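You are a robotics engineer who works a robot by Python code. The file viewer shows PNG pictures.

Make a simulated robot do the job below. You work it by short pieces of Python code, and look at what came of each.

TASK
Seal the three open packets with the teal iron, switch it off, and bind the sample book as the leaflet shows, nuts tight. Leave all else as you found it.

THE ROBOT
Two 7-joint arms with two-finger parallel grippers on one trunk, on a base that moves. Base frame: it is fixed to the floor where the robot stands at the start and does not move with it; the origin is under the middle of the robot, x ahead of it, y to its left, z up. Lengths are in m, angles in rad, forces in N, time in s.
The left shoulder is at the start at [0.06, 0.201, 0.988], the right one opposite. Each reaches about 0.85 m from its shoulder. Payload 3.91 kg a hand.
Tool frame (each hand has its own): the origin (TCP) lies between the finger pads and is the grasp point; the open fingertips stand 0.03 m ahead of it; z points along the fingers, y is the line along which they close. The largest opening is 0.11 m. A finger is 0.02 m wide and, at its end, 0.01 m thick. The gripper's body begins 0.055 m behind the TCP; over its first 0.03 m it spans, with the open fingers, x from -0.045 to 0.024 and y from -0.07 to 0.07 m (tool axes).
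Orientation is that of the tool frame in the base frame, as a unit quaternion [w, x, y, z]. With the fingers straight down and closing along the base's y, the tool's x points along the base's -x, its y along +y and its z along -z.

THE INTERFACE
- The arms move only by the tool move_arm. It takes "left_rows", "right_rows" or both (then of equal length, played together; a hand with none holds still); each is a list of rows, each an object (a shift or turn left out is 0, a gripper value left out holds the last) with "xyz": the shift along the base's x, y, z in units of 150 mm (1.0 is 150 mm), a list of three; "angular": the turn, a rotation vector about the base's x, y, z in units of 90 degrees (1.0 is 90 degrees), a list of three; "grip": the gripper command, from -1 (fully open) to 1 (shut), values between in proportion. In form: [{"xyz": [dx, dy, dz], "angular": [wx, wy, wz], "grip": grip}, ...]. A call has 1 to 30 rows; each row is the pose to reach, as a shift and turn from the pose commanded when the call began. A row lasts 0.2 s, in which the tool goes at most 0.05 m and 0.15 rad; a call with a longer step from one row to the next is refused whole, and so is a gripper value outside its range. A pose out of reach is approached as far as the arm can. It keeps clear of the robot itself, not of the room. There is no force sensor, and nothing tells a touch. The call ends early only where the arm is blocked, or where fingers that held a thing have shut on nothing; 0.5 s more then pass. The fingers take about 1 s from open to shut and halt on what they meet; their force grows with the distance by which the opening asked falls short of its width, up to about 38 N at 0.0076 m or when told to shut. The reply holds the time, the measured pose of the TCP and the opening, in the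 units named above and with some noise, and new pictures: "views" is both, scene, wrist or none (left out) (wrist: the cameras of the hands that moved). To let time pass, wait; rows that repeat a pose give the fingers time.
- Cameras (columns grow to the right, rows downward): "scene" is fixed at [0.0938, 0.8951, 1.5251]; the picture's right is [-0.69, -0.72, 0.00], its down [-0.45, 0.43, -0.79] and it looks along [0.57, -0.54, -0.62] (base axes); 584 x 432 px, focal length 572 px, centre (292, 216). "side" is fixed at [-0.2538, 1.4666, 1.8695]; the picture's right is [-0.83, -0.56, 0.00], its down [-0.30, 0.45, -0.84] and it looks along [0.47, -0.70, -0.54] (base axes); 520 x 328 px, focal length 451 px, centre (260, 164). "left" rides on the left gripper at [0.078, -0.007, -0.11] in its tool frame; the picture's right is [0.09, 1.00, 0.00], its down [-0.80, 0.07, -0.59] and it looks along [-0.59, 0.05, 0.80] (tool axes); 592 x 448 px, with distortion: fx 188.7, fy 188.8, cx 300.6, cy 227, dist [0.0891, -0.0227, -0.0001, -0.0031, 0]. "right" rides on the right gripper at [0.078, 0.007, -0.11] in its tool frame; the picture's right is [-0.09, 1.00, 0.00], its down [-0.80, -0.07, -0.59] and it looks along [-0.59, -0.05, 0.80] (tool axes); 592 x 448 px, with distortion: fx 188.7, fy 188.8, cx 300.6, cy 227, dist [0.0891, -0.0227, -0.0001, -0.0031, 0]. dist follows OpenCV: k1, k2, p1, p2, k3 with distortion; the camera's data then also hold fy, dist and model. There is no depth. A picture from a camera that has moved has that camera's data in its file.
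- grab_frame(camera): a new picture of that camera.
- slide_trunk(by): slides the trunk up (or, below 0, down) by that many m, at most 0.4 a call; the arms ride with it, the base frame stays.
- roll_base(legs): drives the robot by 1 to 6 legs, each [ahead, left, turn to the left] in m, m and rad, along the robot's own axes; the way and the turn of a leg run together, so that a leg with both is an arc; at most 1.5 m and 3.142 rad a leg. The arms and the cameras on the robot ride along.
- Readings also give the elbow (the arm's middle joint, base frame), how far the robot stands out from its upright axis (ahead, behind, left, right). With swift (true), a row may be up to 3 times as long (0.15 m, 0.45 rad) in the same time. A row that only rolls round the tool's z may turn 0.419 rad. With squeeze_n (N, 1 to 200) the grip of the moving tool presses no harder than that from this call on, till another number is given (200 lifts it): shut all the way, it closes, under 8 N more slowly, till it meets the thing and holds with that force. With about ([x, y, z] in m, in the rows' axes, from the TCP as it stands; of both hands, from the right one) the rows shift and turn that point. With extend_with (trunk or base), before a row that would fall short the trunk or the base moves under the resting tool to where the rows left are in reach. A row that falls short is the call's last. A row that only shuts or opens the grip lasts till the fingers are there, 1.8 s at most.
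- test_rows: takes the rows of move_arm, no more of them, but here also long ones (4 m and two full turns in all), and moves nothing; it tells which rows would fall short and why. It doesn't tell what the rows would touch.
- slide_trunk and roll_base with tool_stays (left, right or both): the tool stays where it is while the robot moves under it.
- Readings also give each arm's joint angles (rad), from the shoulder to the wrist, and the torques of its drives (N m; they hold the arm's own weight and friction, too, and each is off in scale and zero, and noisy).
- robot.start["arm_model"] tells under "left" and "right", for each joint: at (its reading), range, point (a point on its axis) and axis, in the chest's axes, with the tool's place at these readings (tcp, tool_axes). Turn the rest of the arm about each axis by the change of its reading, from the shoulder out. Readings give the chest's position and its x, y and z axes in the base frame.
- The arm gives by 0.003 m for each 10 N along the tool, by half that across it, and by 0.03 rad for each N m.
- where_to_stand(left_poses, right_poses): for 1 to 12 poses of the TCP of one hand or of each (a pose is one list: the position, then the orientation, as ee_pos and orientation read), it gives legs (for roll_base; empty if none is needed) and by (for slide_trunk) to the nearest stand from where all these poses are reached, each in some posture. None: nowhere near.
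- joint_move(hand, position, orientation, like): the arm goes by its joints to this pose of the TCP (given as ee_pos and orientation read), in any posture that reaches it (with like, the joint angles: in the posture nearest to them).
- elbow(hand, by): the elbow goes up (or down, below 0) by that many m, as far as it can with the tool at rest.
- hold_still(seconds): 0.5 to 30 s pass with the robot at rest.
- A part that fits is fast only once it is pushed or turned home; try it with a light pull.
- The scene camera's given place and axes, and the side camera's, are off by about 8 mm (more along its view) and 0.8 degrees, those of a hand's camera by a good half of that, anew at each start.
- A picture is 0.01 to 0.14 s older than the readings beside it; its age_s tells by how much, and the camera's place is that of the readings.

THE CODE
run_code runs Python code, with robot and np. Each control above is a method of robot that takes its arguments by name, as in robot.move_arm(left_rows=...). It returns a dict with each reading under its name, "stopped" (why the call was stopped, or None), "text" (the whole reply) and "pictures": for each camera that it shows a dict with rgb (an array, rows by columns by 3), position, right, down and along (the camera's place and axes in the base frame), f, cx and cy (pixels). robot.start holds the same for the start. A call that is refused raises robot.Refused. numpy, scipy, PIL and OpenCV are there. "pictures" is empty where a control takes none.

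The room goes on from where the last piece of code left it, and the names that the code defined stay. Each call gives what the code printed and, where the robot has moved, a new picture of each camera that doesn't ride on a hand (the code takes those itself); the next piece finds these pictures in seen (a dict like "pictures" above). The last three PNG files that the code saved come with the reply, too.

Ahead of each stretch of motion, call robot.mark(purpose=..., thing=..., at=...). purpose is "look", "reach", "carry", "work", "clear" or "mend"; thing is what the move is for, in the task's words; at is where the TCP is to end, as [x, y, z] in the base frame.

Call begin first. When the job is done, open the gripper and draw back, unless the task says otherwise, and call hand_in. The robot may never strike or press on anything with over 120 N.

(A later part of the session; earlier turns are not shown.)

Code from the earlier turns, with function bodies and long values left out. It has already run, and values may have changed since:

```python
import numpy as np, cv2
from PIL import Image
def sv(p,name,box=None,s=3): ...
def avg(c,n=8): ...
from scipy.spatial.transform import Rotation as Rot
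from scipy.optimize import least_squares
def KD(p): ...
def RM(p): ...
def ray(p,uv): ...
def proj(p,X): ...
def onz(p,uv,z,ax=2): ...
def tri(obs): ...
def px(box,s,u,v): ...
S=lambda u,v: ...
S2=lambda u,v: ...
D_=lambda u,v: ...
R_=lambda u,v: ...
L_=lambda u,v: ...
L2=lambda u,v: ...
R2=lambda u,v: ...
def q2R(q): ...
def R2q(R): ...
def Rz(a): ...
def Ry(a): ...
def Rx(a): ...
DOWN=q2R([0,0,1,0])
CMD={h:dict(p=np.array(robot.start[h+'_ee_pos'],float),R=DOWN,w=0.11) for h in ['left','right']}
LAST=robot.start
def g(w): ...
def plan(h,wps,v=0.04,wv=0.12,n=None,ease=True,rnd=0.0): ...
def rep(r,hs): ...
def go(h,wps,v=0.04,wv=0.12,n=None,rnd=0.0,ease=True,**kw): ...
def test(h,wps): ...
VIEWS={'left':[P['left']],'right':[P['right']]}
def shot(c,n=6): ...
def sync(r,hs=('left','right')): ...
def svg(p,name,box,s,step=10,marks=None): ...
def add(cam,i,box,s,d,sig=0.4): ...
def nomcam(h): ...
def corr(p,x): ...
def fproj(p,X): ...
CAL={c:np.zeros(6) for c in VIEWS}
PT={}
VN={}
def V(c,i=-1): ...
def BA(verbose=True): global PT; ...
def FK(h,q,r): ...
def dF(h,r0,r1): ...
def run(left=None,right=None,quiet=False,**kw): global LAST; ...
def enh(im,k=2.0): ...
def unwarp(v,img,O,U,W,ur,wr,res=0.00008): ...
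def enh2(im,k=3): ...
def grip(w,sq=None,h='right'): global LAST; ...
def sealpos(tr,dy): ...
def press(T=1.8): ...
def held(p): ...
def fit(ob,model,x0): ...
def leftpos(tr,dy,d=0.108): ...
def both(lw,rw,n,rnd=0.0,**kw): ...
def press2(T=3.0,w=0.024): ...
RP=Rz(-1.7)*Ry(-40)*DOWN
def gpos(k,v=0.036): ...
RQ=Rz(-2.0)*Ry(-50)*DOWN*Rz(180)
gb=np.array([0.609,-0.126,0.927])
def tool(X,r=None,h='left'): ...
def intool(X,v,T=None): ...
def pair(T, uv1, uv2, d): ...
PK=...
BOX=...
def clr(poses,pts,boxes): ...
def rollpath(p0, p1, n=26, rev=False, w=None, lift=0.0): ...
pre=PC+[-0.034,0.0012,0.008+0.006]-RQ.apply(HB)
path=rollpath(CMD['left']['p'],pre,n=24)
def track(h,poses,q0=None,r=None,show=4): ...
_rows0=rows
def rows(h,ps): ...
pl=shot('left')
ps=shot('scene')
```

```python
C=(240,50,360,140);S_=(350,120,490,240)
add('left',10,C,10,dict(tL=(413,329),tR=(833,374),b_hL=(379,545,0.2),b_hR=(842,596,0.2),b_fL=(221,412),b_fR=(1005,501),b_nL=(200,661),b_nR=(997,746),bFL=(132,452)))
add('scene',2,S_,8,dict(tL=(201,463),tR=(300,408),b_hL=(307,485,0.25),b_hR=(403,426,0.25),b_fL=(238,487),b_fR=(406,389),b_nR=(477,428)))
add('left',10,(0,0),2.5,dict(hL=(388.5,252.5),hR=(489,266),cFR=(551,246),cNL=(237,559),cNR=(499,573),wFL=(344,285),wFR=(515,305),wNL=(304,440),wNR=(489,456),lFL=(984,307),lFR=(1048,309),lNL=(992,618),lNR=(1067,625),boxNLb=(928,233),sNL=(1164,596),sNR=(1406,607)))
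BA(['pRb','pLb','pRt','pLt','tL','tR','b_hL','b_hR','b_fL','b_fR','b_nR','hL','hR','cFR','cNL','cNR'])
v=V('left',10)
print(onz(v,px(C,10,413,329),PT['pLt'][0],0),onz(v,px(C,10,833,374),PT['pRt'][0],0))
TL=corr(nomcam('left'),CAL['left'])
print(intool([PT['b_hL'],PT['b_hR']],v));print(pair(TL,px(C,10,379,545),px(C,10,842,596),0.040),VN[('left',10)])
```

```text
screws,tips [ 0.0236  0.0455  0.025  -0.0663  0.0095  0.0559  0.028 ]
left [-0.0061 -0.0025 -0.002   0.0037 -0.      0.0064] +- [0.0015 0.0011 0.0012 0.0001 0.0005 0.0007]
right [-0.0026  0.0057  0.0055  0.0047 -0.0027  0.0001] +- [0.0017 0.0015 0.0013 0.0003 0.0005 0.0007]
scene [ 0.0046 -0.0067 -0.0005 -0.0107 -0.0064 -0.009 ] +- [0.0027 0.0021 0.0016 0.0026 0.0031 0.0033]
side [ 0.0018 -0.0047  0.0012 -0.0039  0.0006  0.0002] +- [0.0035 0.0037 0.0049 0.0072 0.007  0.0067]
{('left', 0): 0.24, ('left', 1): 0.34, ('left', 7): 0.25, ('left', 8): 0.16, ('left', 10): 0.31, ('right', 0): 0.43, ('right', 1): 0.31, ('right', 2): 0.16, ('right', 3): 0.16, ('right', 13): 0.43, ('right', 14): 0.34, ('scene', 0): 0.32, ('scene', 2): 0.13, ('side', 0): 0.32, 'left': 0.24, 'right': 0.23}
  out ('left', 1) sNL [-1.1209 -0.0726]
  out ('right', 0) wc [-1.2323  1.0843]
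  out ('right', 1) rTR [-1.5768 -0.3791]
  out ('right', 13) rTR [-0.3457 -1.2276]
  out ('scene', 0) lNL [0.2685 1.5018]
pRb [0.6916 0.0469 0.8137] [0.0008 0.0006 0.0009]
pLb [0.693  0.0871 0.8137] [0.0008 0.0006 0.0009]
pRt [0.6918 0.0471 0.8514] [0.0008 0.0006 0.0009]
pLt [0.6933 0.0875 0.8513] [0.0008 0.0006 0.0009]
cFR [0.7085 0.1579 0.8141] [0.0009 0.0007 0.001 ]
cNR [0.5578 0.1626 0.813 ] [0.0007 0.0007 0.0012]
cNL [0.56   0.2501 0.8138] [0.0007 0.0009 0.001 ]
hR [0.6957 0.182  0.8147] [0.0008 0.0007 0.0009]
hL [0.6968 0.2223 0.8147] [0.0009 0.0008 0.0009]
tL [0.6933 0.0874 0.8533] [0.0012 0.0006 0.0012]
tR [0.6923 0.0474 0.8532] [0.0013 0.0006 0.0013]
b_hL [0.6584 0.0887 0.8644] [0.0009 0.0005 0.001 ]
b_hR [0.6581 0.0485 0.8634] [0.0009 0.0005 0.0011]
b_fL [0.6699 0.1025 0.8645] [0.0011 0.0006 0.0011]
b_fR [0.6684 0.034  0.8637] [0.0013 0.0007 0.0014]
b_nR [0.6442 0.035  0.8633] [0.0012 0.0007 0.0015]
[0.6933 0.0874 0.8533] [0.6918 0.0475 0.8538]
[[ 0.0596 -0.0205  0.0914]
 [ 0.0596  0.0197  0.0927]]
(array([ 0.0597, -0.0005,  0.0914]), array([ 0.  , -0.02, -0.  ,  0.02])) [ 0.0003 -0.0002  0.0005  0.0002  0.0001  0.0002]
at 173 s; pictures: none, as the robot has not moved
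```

```python
HB=np.array([0.0597,-0.0005,0.0916])
PC=np.array([0.6927,0.0674,0.8535])
def mpt(X,r=None,h='left'):
    r=r or LAST;return np.array(r[h+'_ee_pos'])+q2R(r[h+'_orientation']).apply(X)
def still(h='left',n=6):
    rs=[robot.grab_frame(camera=h) for i in range(n)]
    r=dict(rs[-1])
    for k in (h+'_ee_pos',h+'_orientation',h+'_joint torques',h+'_joint angles'):
        if k in r: r[k]=np.mean([x[k] for x in rs],0)
    return r
s0=still();print([k for k in s0][:8])
if 'left_ee_pos' not in s0: s0=LAST
OFF=np.array([0.658,0.0686,0.8642])-mpt(HB,s0);print('OFF',OFF)
p0=CMD['left']['p'].copy()
r=go('left',[(p0+[0.012,-0.0004,0.003],RQ),(p0+[0.0347,-0.0012,0.001],RQ)],n=5,rnd=0.1)
s1=still() if s0 is not LAST and 'left_ee_pos' in robot.grab_frame(camera='left') else LAST
print('holes',mpt(HB,s1)+OFF,'posts',PC)
pl=shot('left');sv(pl,'a.png',(200,30,420,200),6)
ps=shot('scene');sv(ps,'b.png',(360,155,420,205),18)
```

```text
['stopped', 'text', 'taken', 'pictures']
OFF [ 0.0012  0.0008 -0.0005]
t 174.7 stopped None
left cmd [0.5852 0.0705 0.8782] meas [0.5839 0.0714 0.8778] rot err [0.0001 0.008  0.0018] w 0.0686
   q [-1.068  0.74  -0.492  2.222 -2.138  0.501 -0.478] tau [ -4.2  -12.    -0.45  -3.39  -0.27   1.16  -0.07]
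holes [0.6935 0.0691 0.8633] posts [0.6927 0.0674 0.8535]
left view 11 [0.5515 0.0796 1.0086]
scene view 3 [0.0938 0.8951 1.5251]
at 175 s; pictures: scene, side, a.png, b.png
```

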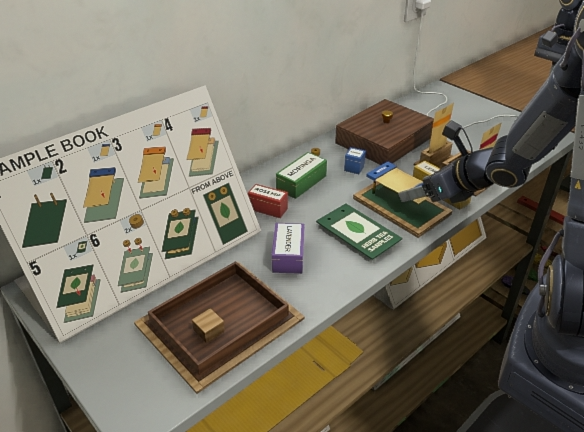

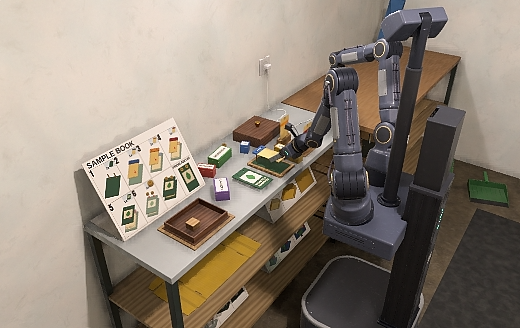

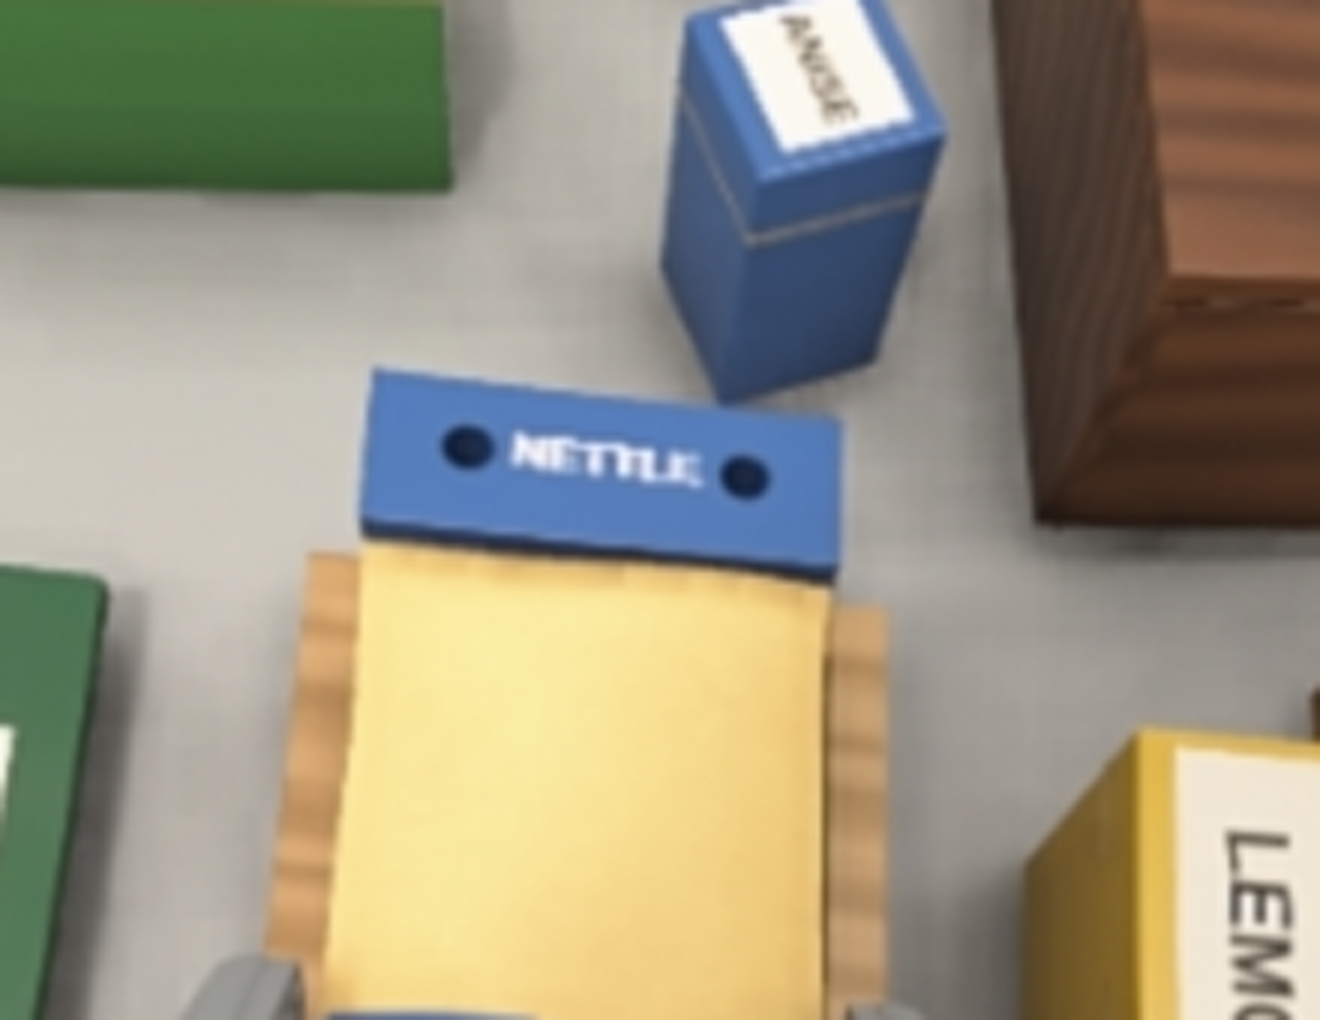

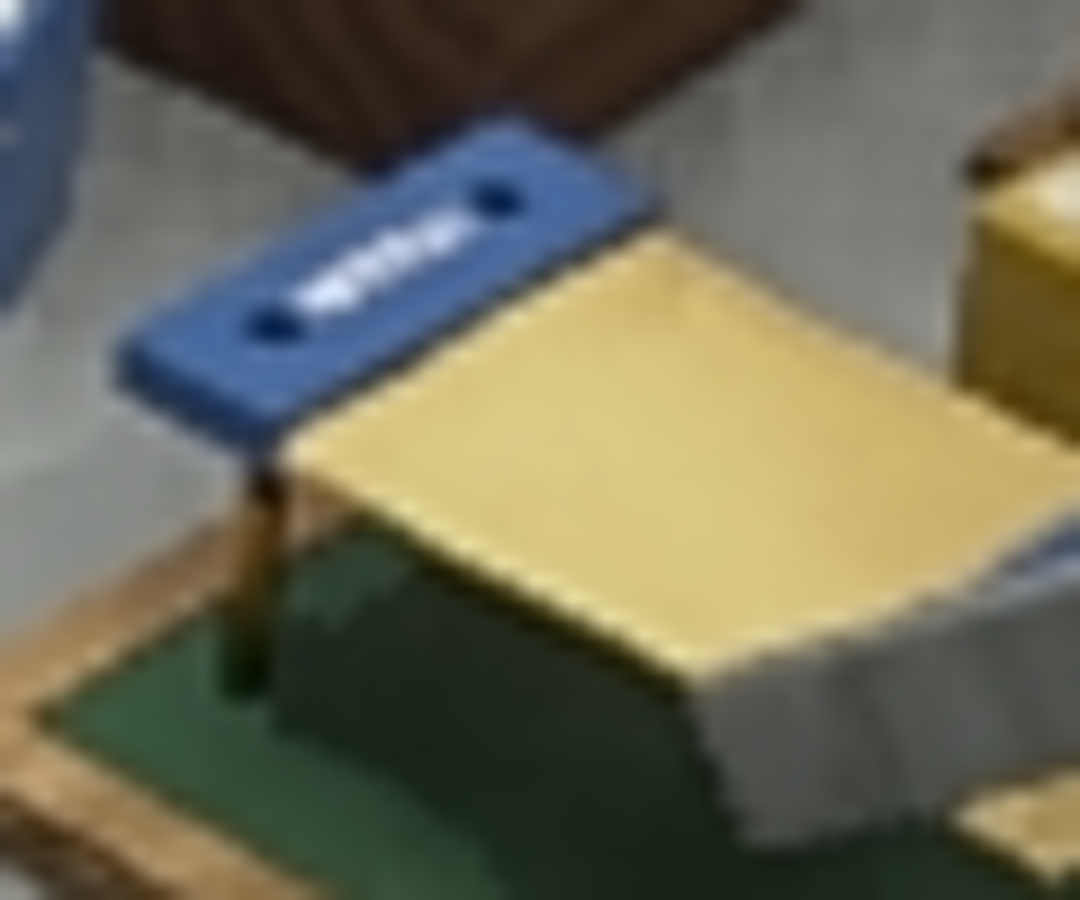

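```python
def patch(v,X,half=0.009,res=0.0003):
    t=np.arange(-half,half+1e-9,res);gx,gy=np.meshgrid(t,t,indexing='ij')
    uv=fproj(v,np.c_[X[0]+gx.ravel(),X[1]+gy.ravel(),np.full(gx.size,X[2])]).astype(np.float32)
    return cv2.remap(np.asarray(v['rgb']).astype(np.float32),uv[:,0].reshape(gx.shape),uv[:,1].reshape(gx.shape),cv2.INTER_CUBIC)
LM=['hL','hR','wFL','wFR','wNL','wNR','lFL','lFR','lNL','lNR']
def locate(vref,raw,names=LM,cam='left',pr=True):
    d=np.zeros(6)
    for it in range(2):
        v=corr(raw,CAL[cam]+d);ob=[]
        for k in names:
            X=PT[k] if isinstance(k,str) else np.array(k)
            a=patch(vref,X,0.0048);b=patch(v,X,0.009)
            m=cv2.matchTemplate(b,a,cv2.TM_CCOEFF_NORMED);i,j=np.unravel_index(m.argmax(),m.shape);c=(m.shape[0]-1)/2
            if m.max()>0.93 and 0<i<m.shape[0]-1 and 0<j<m.shape[0]-1:
                di=0.5*(m[i-1,j]-m[i+1,j])/(m[i-1,j]-2*m[i,j]+m[i+1,j]);dj=0.5*(m[i,j-1]-m[i,j+1])/(m[i,j-1]-2*m[i,j]+m[i,j+1])
                ob.append((X,fproj(v,X+np.array([i+di-c,j+dj-c,0])*0.0003)[0]))
        Xs=np.array([o[0] for o in ob]);U=np.array([o[1] for o in ob])
        f=lambda d:np.r_[((fproj(corr(raw,CAL[cam]+d),Xs)-U)/0.15).ravel(),d/np.r_[[.0015]*3,[.0006]*3]]
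        r=least_squares(f,d,loss='soft_l1',x_scale=0.001);d=r.x
    if pr: print('  located on',len(ob),'marks, rms px',round(np.sqrt((r.fun[:-6]**2).mean())*0.15,2),np.round(d,4))
    return corr(raw,CAL[cam]+d)
def fromtool(X,v,T=None):
    T=T or TL
    return (np.atleast_2d(X)-T['position'])@RM(T).T@RM(v)+v['position']
v10=V('left',10)
print('ref',fromtool(HB,v10))
v=locate(v10,VIEWS['left'][11])
print(fromtool([HB+[0,-.02,0],HB+[0,.02,0]],v))
vs=V('scene',3)
for uv in [(275,327),(496,198)]: print(onz(vs,px((360,155),18,*uv),0.8633))
```

```text
ref [[0.6579 0.0687 0.8643]]
  located on 7 marks, rms px 0.12 [-0.0009  0.0007 -0.0016  0.0002  0.     -0.0015]
[[0.6931 0.0887 0.865 ]
 [0.6918 0.0487 0.8649]]
[0.6952 0.086  0.8633]
[0.6946 0.0458 0.8633]
at 175 s; pictures: none, as the robot has not moved
```

```python
p0=CMD['left']['p'].copy();r0=LAST
r=go('left',[(p0+[0,-0.001,-0.004],RQ),(p0+[0,-0.0012,-0.019],RQ)],n=5)
print(dF('left',r0,r),'holes',mpt(HB)+OFF)
pl=avg('left',4);sv(pl,'a.png',(200,30,420,270),4)
```

```text
t 175.9 stopped None
left cmd [0.5852 0.0693 0.8592] meas [0.5841 0.0702 0.8595] rot err [0.0019 0.008  0.0026] w 0.0686
   q [-1.012  0.794 -0.44   2.222 -2.217  0.553 -0.389] tau [ -4.31 -13.44  -0.56  -2.87  -0.25   1.17  -0.06]
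[-3.6831  1.8467  4.6152] holes [0.6937 0.068  0.845 ]
at 176 s; pictures: scene, side, a.png
```

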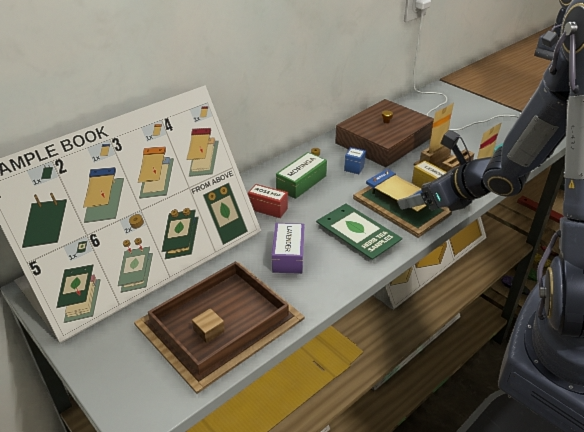

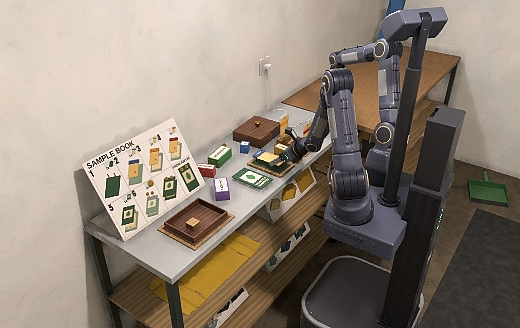

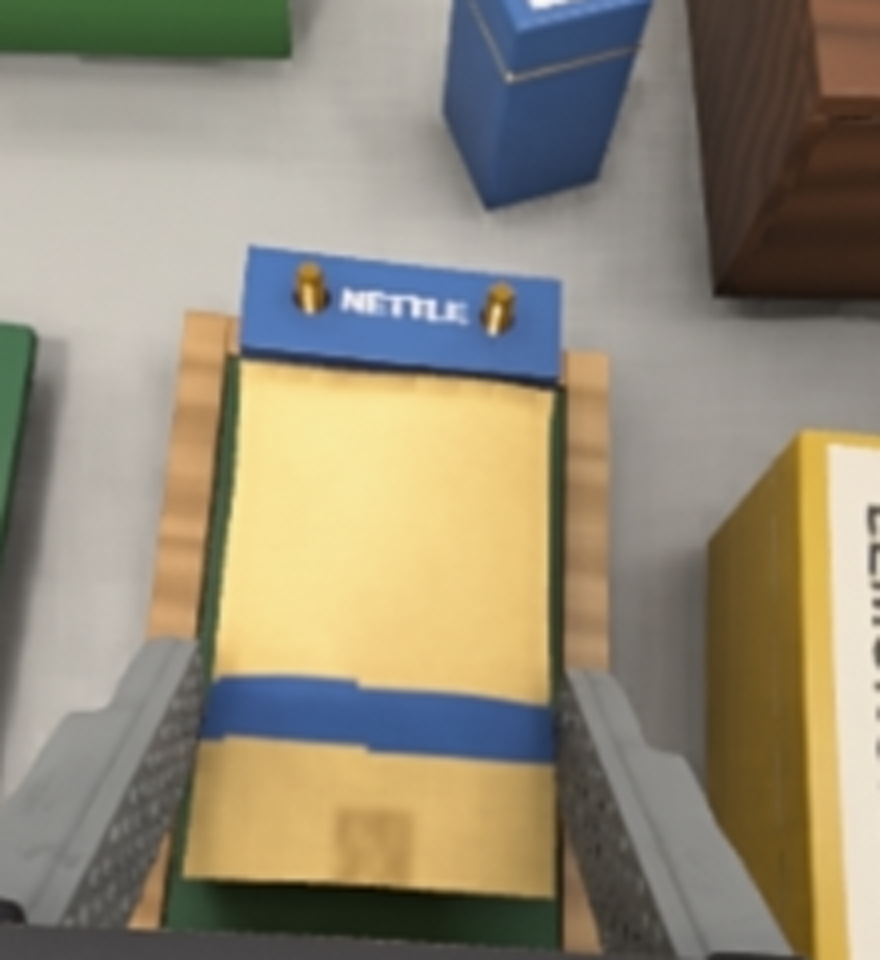

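```python
p0=CMD['left']['p'].copy();r0=LAST
PB=np.array([0.5855,0.0693,0.8395])
r=go('left',[(PB,RQ)],n=4)
print(dF('left',r0,r),'holes',mpt(HB)+OFF)
i1=svg(avg('left',3),None,(200,30,420,270),3)
robot.mark(purpose='clear',thing='blue packet',at=list(PB))
grip(0.090,None,'left')
i2=svg(avg('left',3),None,(200,30,420,270),3)
Image.fromarray(np.hstack([i1,i2])).save('a.png')
ps=avg('scene',4);sv(ps,'b.png',(345,160,465,240),9)
```

```text
t 177.2 stopped None
left cmd [0.5855 0.0693 0.8395] meas [0.5837 0.07   0.8378] rot err [0.0019 0.008  0.0026] w 0.0686
   q [-0.972  0.857 -0.408  2.222 -2.292  0.6   -0.295] tau [ -4.36 -13.73  -0.5   -3.01  -0.23   1.2   -0.06]
[-0.1376 -0.0474  0.6963] holes [0.6933 0.0678 0.8233]
  grip 0.09 None -> 0.0895 t 177.9
at 178 s; pictures: scene, side, a.png, b.png
```

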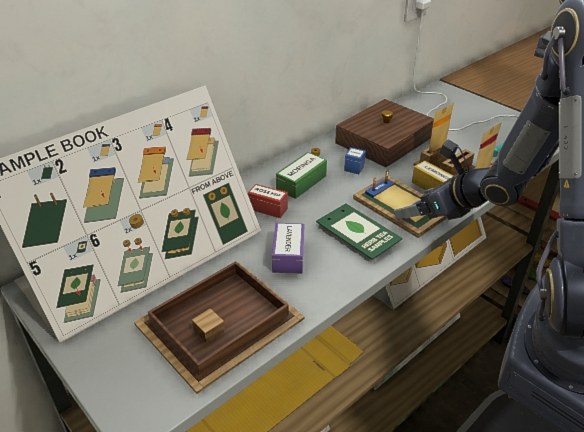

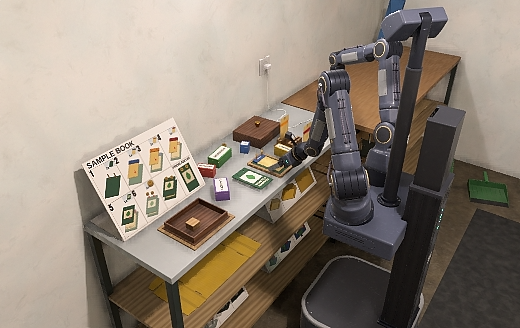

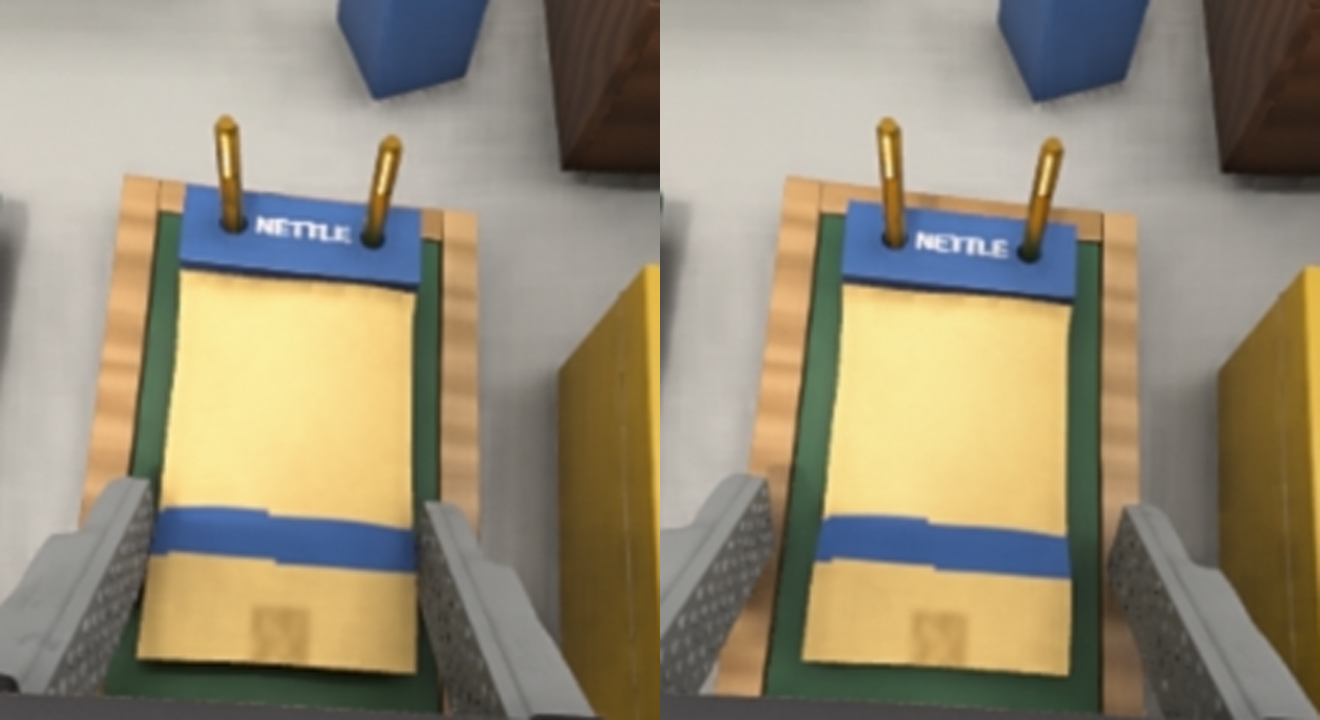

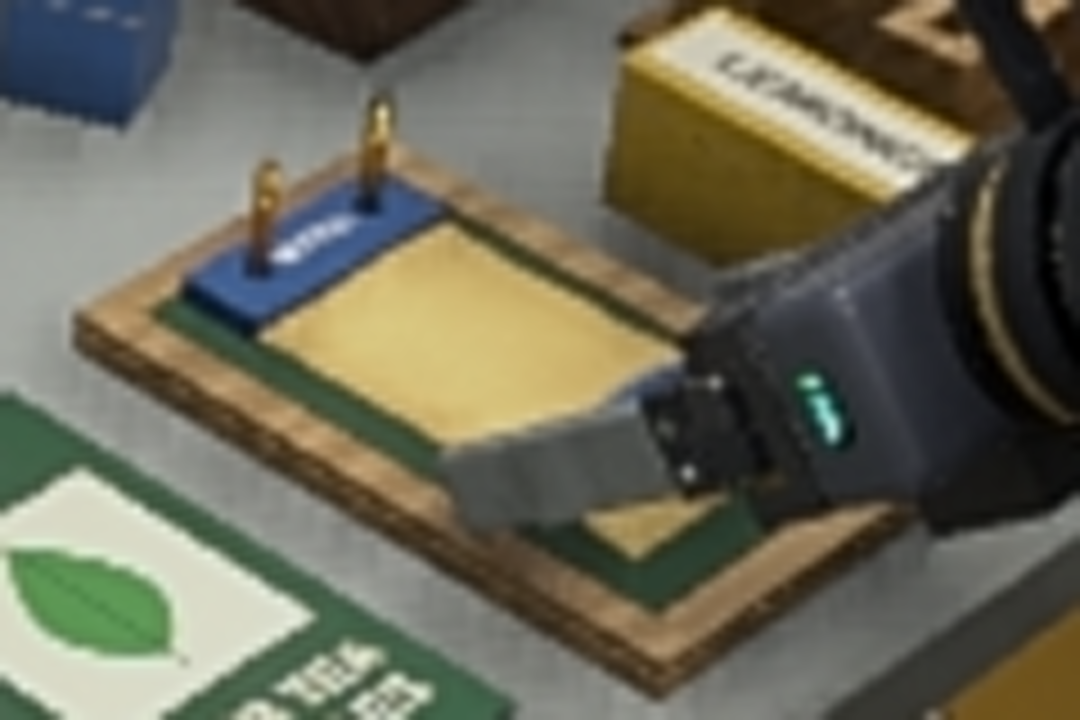

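```python
def boxpts(lo,hi,n=(3,5,4)):
    return np.array([[x,y,z] for x in np.linspace(lo[0],hi[0],n[0]) for y in np.linspace(lo[1],hi[1],n[1]) for z in np.linspace(lo[2],hi[2],n[2])])
def handpts(w):
    return np.vstack([boxpts([-.011,s*w/2,-.055],[.011,s*(w/2+.014),.029],(3,2,8)) for s in(-1,1)]+[boxpts([-.045,-.07,-.085],[.024,.07,-.055],(5,11,2)),boxpts([-.06,-.05,-.2],[.045,.05,-.085],(5,7,5)),boxpts([.055,-.03,-.14],[.11,.016,-.095],(4,4,4))])
def backpath(g,n=24,m=5,w=0.092,pre=(-0.04,0,0.072)):
    p0=CMD['left']['p'];g=np.array(g);p1=g+pre
    c1=p0+[-0.02,0.0,0.16];c2=p1+[-0.02,0.05,0.04]
    out=[(p0+[-0.001,0,0.010],RQ,w)];p0=out[0][0]
    st=np.ones(n);st[0]=0.4;st[1]=.8;st[-1]=0.7;s=np.cumsum(st)/st.sum()
    for i,t in enumerate(s):
        u=(i+1)/n
        out.append(((1-u)**3*p0+3*(1-u)**2*u*c1+3*(1-u)*u*u*c2+u**3*p1,Rz(-2+0.3*t)*Ry(-50+10*t)*DOWN*Rz(180*(1-t)),w))
    for u in [0.2,0.45,0.7,0.9,1]: out.append((p1+(g-p1)*u,RP,w))
    return out
go_=gb+[0.0605,-0.0025,0]
path=backpath(go_)
print(clr(path[:-3],handpts(0.092),BOX),clr(path,handpts(0.092),BOX))
print(max((path[i+1][1]*path[i][1].inv()).magnitude() for i in range(29)),max(np.linalg.norm(path[i+1][0]-path[i][0]) for i in range(29)))
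print(robot.test_rows(left_rows=rows('left',path))['text']);track('left',path,show=6);
```

```text
{'lem': (np.float64(0.0155), 1), 'posts': (np.float64(0.0763), 0), 'orange': (np.float64(0.0121), 26), 'red': (np.float64(0.0201), 16), 'rack': (np.float64(0.0875), 1), 'wood': (np.float64(0.1028), 26)} {'lem': (np.float64(0.0155), 1), 'posts': (np.float64(0.0763), 0), 'orange': (np.float64(0.0087), 27), 'red': (np.float64(0.0113), 29), 'rack': (np.float64(0.0557), 29), 'wood': (np.float64(0.0595), 29)}
0.13757228142672856 0.02059126028197402
every row is in reach
6 [-1.13  0.63 -0.51  2.12 -1.64  0.44 -0.44] elbow [0.268 0.177 1.306] wrist [0.427 0.058 1.066] 0.0
12 [-1.15  0.59 -0.41  1.88 -1.07  0.6  -0.2 ] elbow [0.261 0.186 1.31 ] wrist [0.443 0.005 1.133] 0.0
18 [-1.19  0.74 -0.43  1.59 -0.74  0.71  0.35] elbow [0.269 0.139 1.295] wrist [ 0.468 -0.062  1.163] 0.0
24 [-1.22  0.93 -0.51  1.33 -0.46  0.77  0.99] elbow [0.278 0.082 1.264] wrist [ 0.494 -0.118  1.16 ] 0.0
30 [-1.12  1.11 -0.52  1.27 -0.43  0.63  1.09] elbow [0.316 0.046 1.222] wrist [ 0.538 -0.125  1.084] 0.0
at 178 s; pictures: scene, side
```

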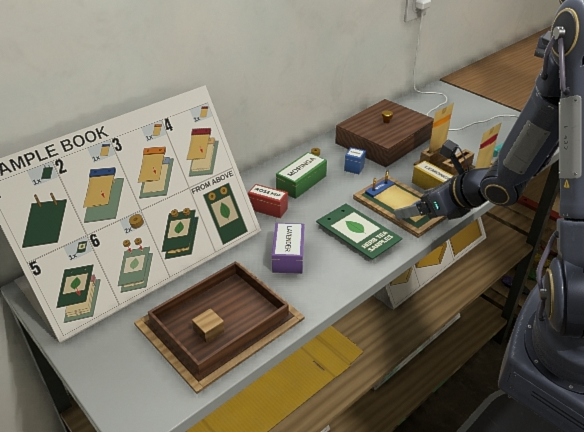

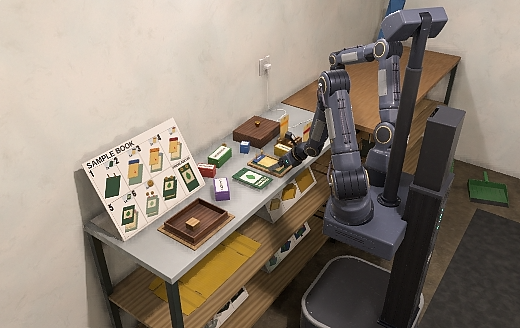

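```python
vs=V('scene',2)
X=fromtool(boxpts([.055,-.03,-.14],[.11,.016,-.095],(2,2,2)),v10)
svg(vs,'a.png',(440,110,510,180),12,marks=fproj(vs,X))
```

```text
at 178 s; pictures: a.png
```

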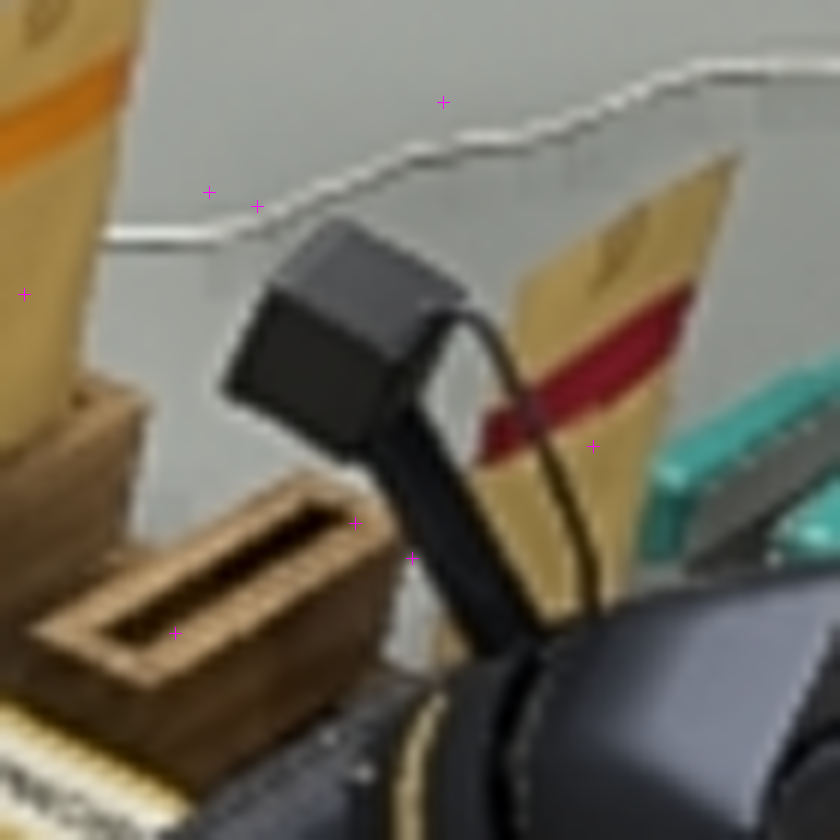

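```python
robot.mark(purpose='reach',thing='orange packet',at=list(go_))
r=run(left=path)
pl=shot('left');sv(pl,'a.png',(150,100,450,280),4)
ps=avg('scene',4);sv(ps,'b.png',(400,70,540,220),6)
print(intool([PT['oTL2'],PT['oTR2']],V('left')))
```

```text
t 184.3 stopped None
left cmd [ 0.6695 -0.1285  0.927 ] meas [ 0.6675 -0.1279  0.9261] rot err [ 0.0008 -0.0042 -0.0019] w 0.0926
   q [-1.152  1.084 -0.518  1.325 -0.485  0.62   1.155] tau [ -5.1  -21.18  -1.9   -6.23  -0.36  -0.4   -0.13]
left view 12 [ 0.5376 -0.1306  0.9607]
[[-0.0224  0.035  -0.0033]
 [-0.0236 -0.0342 -0.0028]]
at 184 s; pictures: scene, side, a.png, b.png
```

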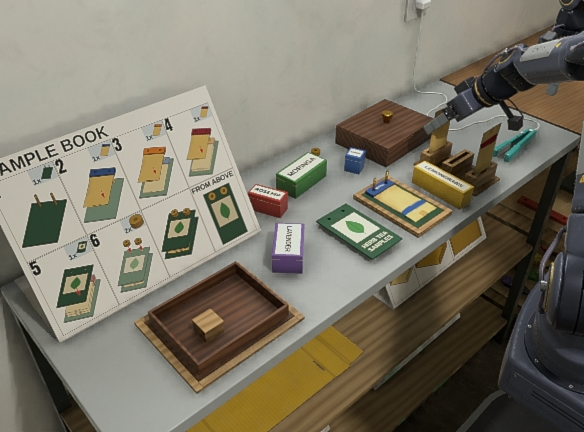

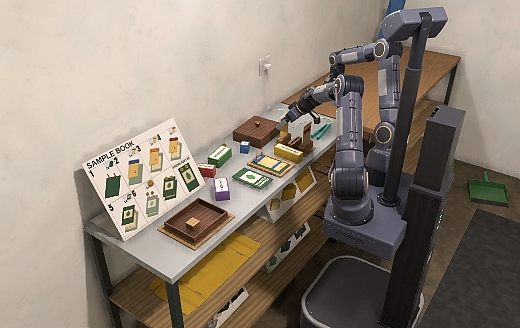

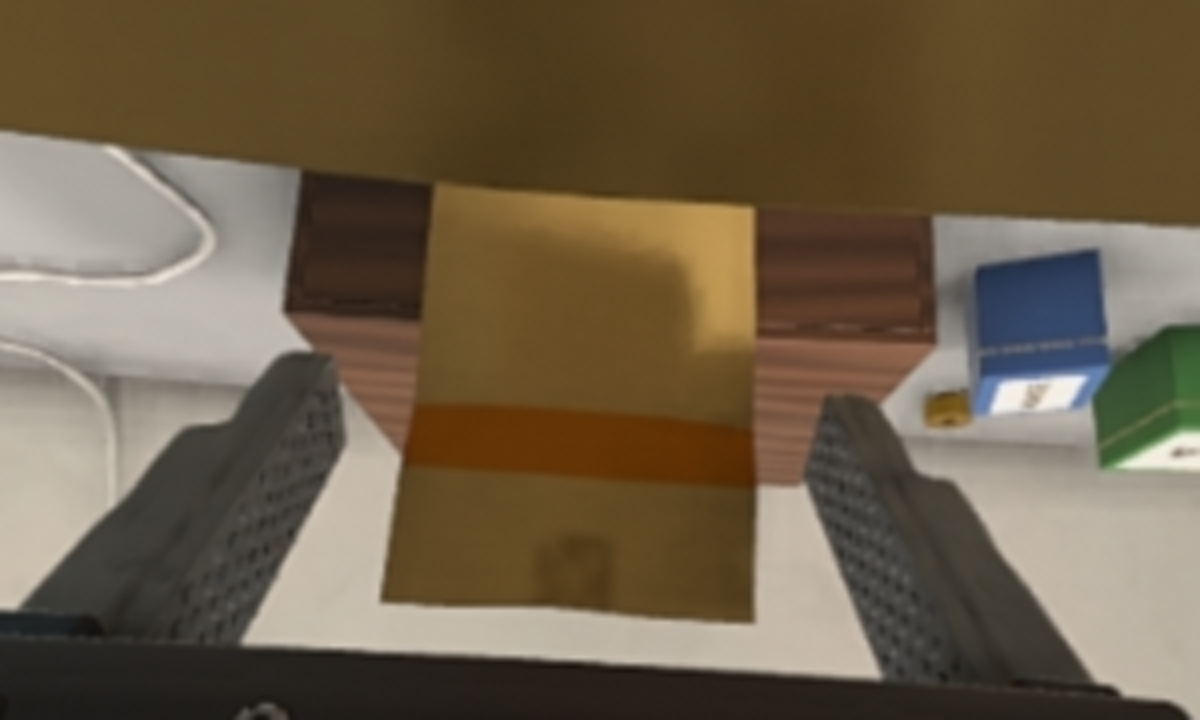

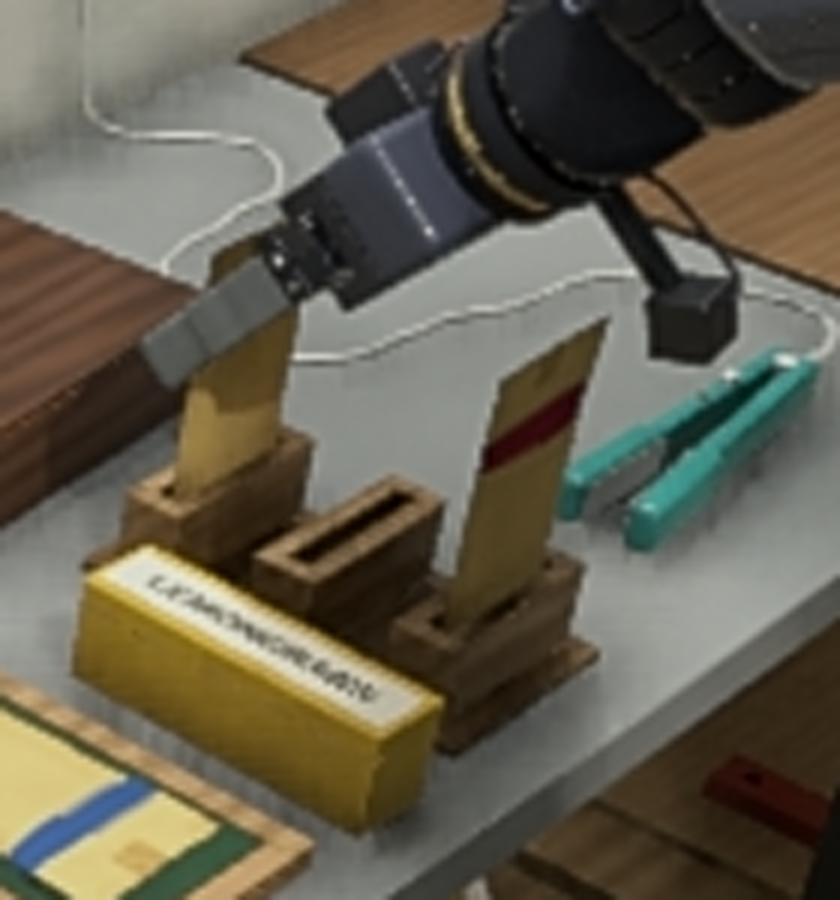

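```python
r=grip(0.060,8,'left')
assert abs(r['left_gripper_width']-0.069)<0.003
hov=np.array([0.5850,0.0700,0.888])
def carrypath(g,hov):
    g=np.array(g);up=[(g+[0,0,z],RP,CMD['left']['w']) for z in (0.006,0.018,0.034,0.051,0.066)]
    return up+rollpath(g+[0,0,0.073],hov,n=24,lift=0.01)
path=carrypath(go_,hov)
c=clr(path[5:],PK,['lem','posts','red','rack','wood']);print(c,clr(path,handpts(0.07),['red','lem']))
t=robot.test_rows(left_rows=rows('left',path))['text'];print(t)
if t.startswith('every') and min(x[0] for x in c.values())>0.008:
    robot.mark(purpose='carry',thing='orange packet',at=[0.585,0.069,0.845])
    r=run(left=path)
    pl=shot('left');sv(pl,'a.png',(200,30,420,270),4)
    ps=shot('scene');sv(ps,'b.png',(360,150,420,205),16)
    sv(pl,'c.png',(240,50,360,140),10)
```

```text
grip 0.06 8 -> 0.0688 t 186.6
{'lem': (np.float64(0.0261), 5), 'posts': (np.float64(0.0158), 23), 'red': (np.float64(0.0688), 9), 'rack': (np.float64(0.0322), 3), 'wood': (np.float64(0.045), 3)} {'red': (np.float64(0.0163), 0), 'lem': (np.float64(0.0313), 28)}
every row is in reach
t 192.8 stopped None
left cmd [0.585 0.07  0.888] meas [0.5839 0.0716 0.8888] rot err [ 0.0026  0.0035 -0.0036] w 0.0686
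   q [-1.079  0.709 -0.497  2.224 -2.1    0.497 -0.534] tau [ -4.04 -12.61  -0.5   -3.75  -0.23   1.02  -0.06]
left view 13 [0.5499 0.0794 1.0197]
scene view 4 [0.0938 0.8951 1.5251]
at 193 s; pictures: scene, side, a.png, b.png, c.png
```

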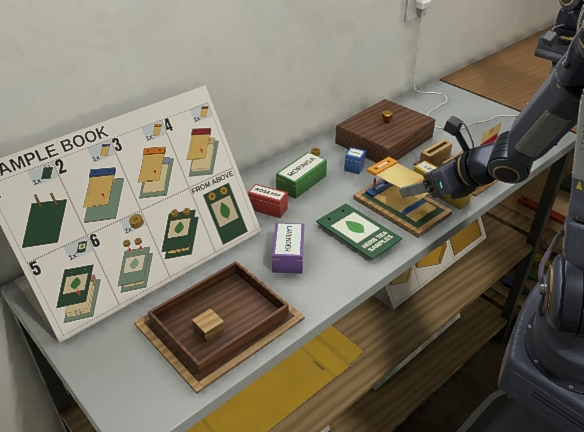

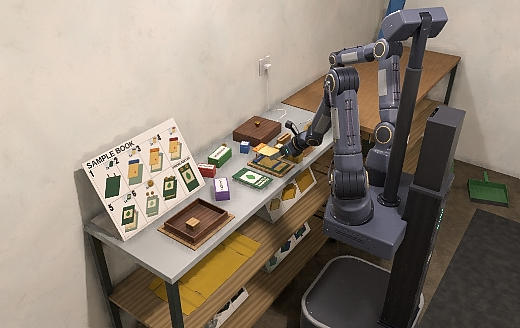

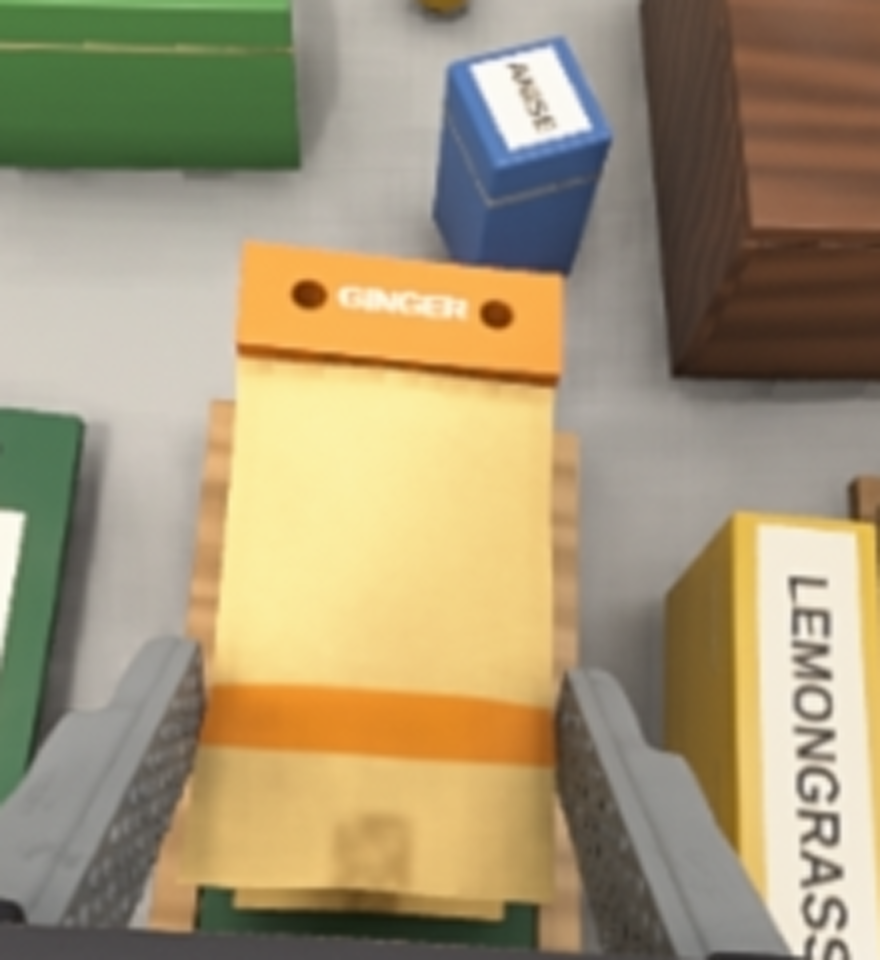

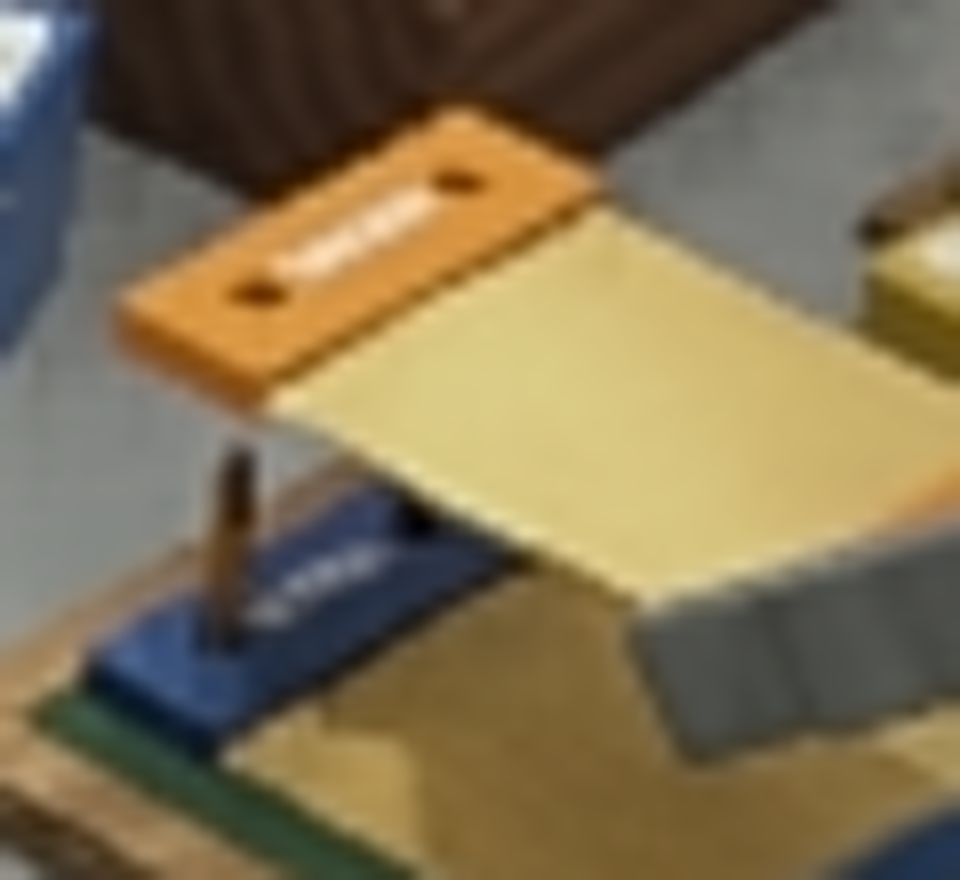

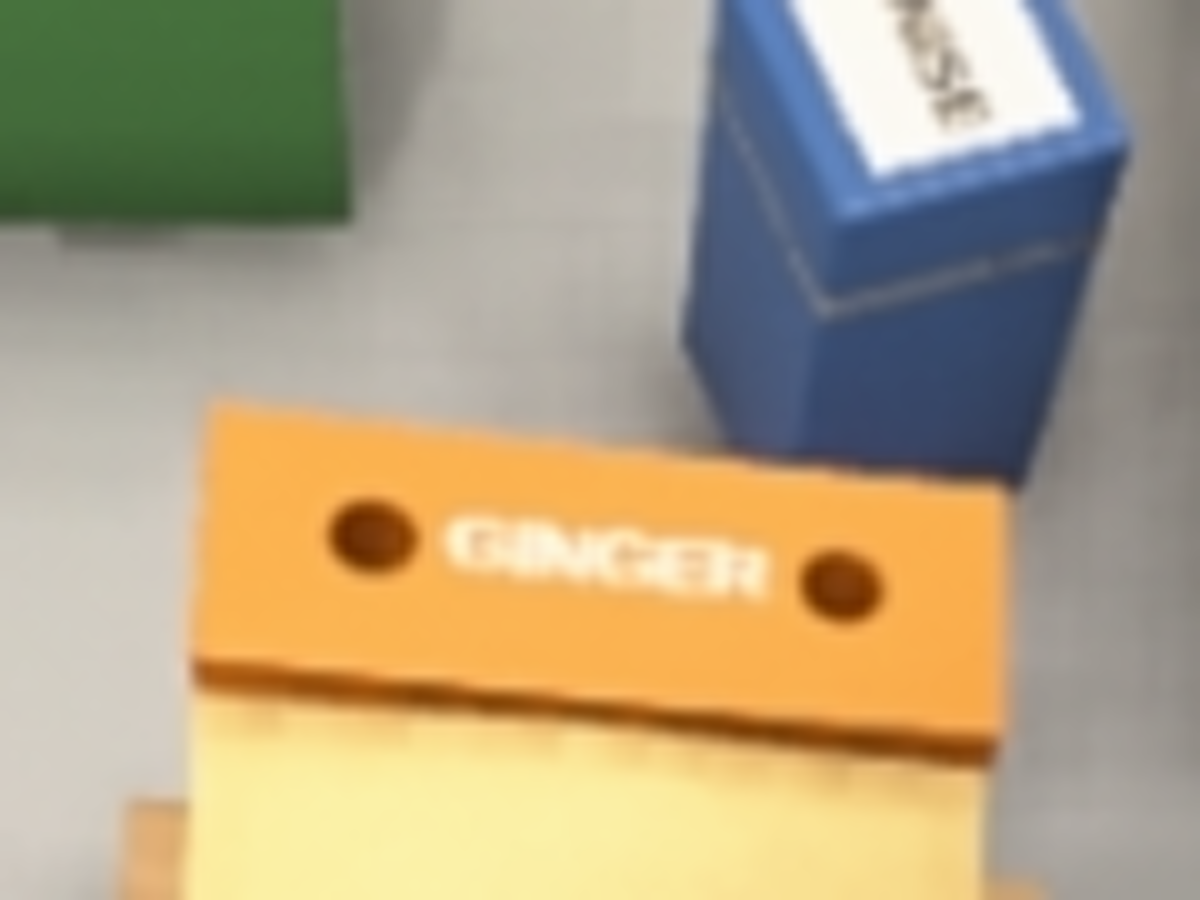

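```python
v=locate(v10,VIEWS['left'][13]);vs=V('scene',4)
HO,e=pair(TL,px(C,10,372,536),px(C,10,842,587),0.040);print(HO,e,fromtool(HO,v))
XL,e1=tri([(v,px(C,10,372,536)),(vs,px((360,150),16,258,292))]);XR,e2=tri([(v,px(C,10,842,587)),(vs,px((360,150),16,458,182))])
print(XL,XR,e1,e2,(XL+XR)/2,PC)
print(mpt(HO)+OFF)
```

```text
located on 7 marks, rms px 0.1 [-0.0007  0.0025 -0.0012 -0.0003 -0.0001 -0.0003]
[ 0.0605 -0.0008  0.089 ] [ 0.01 -0.07 -0.01  0.07] [[0.6909 0.0687 0.8783]]
[0.6922 0.0887 0.8778] [0.6912 0.0485 0.8773] [ 0.  -0.1  0.1  0.2] [ 0.  -0.1  0.1  0.2] [0.6917 0.0686 0.8775] [0.6927 0.0674 0.8535]
[0.6921 0.0691 0.877 ]
at 193 s; pictures: none, as the robot has not moved
```

```python
p0=CMD['left']['p'].copy();r0=LAST
r=go('left',[(p0+[0.0014,-0.0012,-0.012],RQ),(p0+[0.0014,-0.0012,-0.030],RQ)],n=6)
print('holes',mpt(HO)+OFF)
pl=avg('left',4);sv(pl,'a.png',(200,30,420,270),4)
```

```text
t 194.3 stopped None
left cmd [0.5864 0.0688 0.858 ] meas [0.5847 0.07   0.8583] rot err [0.     0.0009 0.0018] w 0.0686
   q [-1.005  0.798 -0.435  2.222 -2.234  0.564 -0.372] tau [ -4.12 -12.75  -0.42  -2.77  -0.24   1.17  -0.07]
holes [0.6929 0.068  0.8468]
at 194 s; pictures: scene, side, a.png
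```

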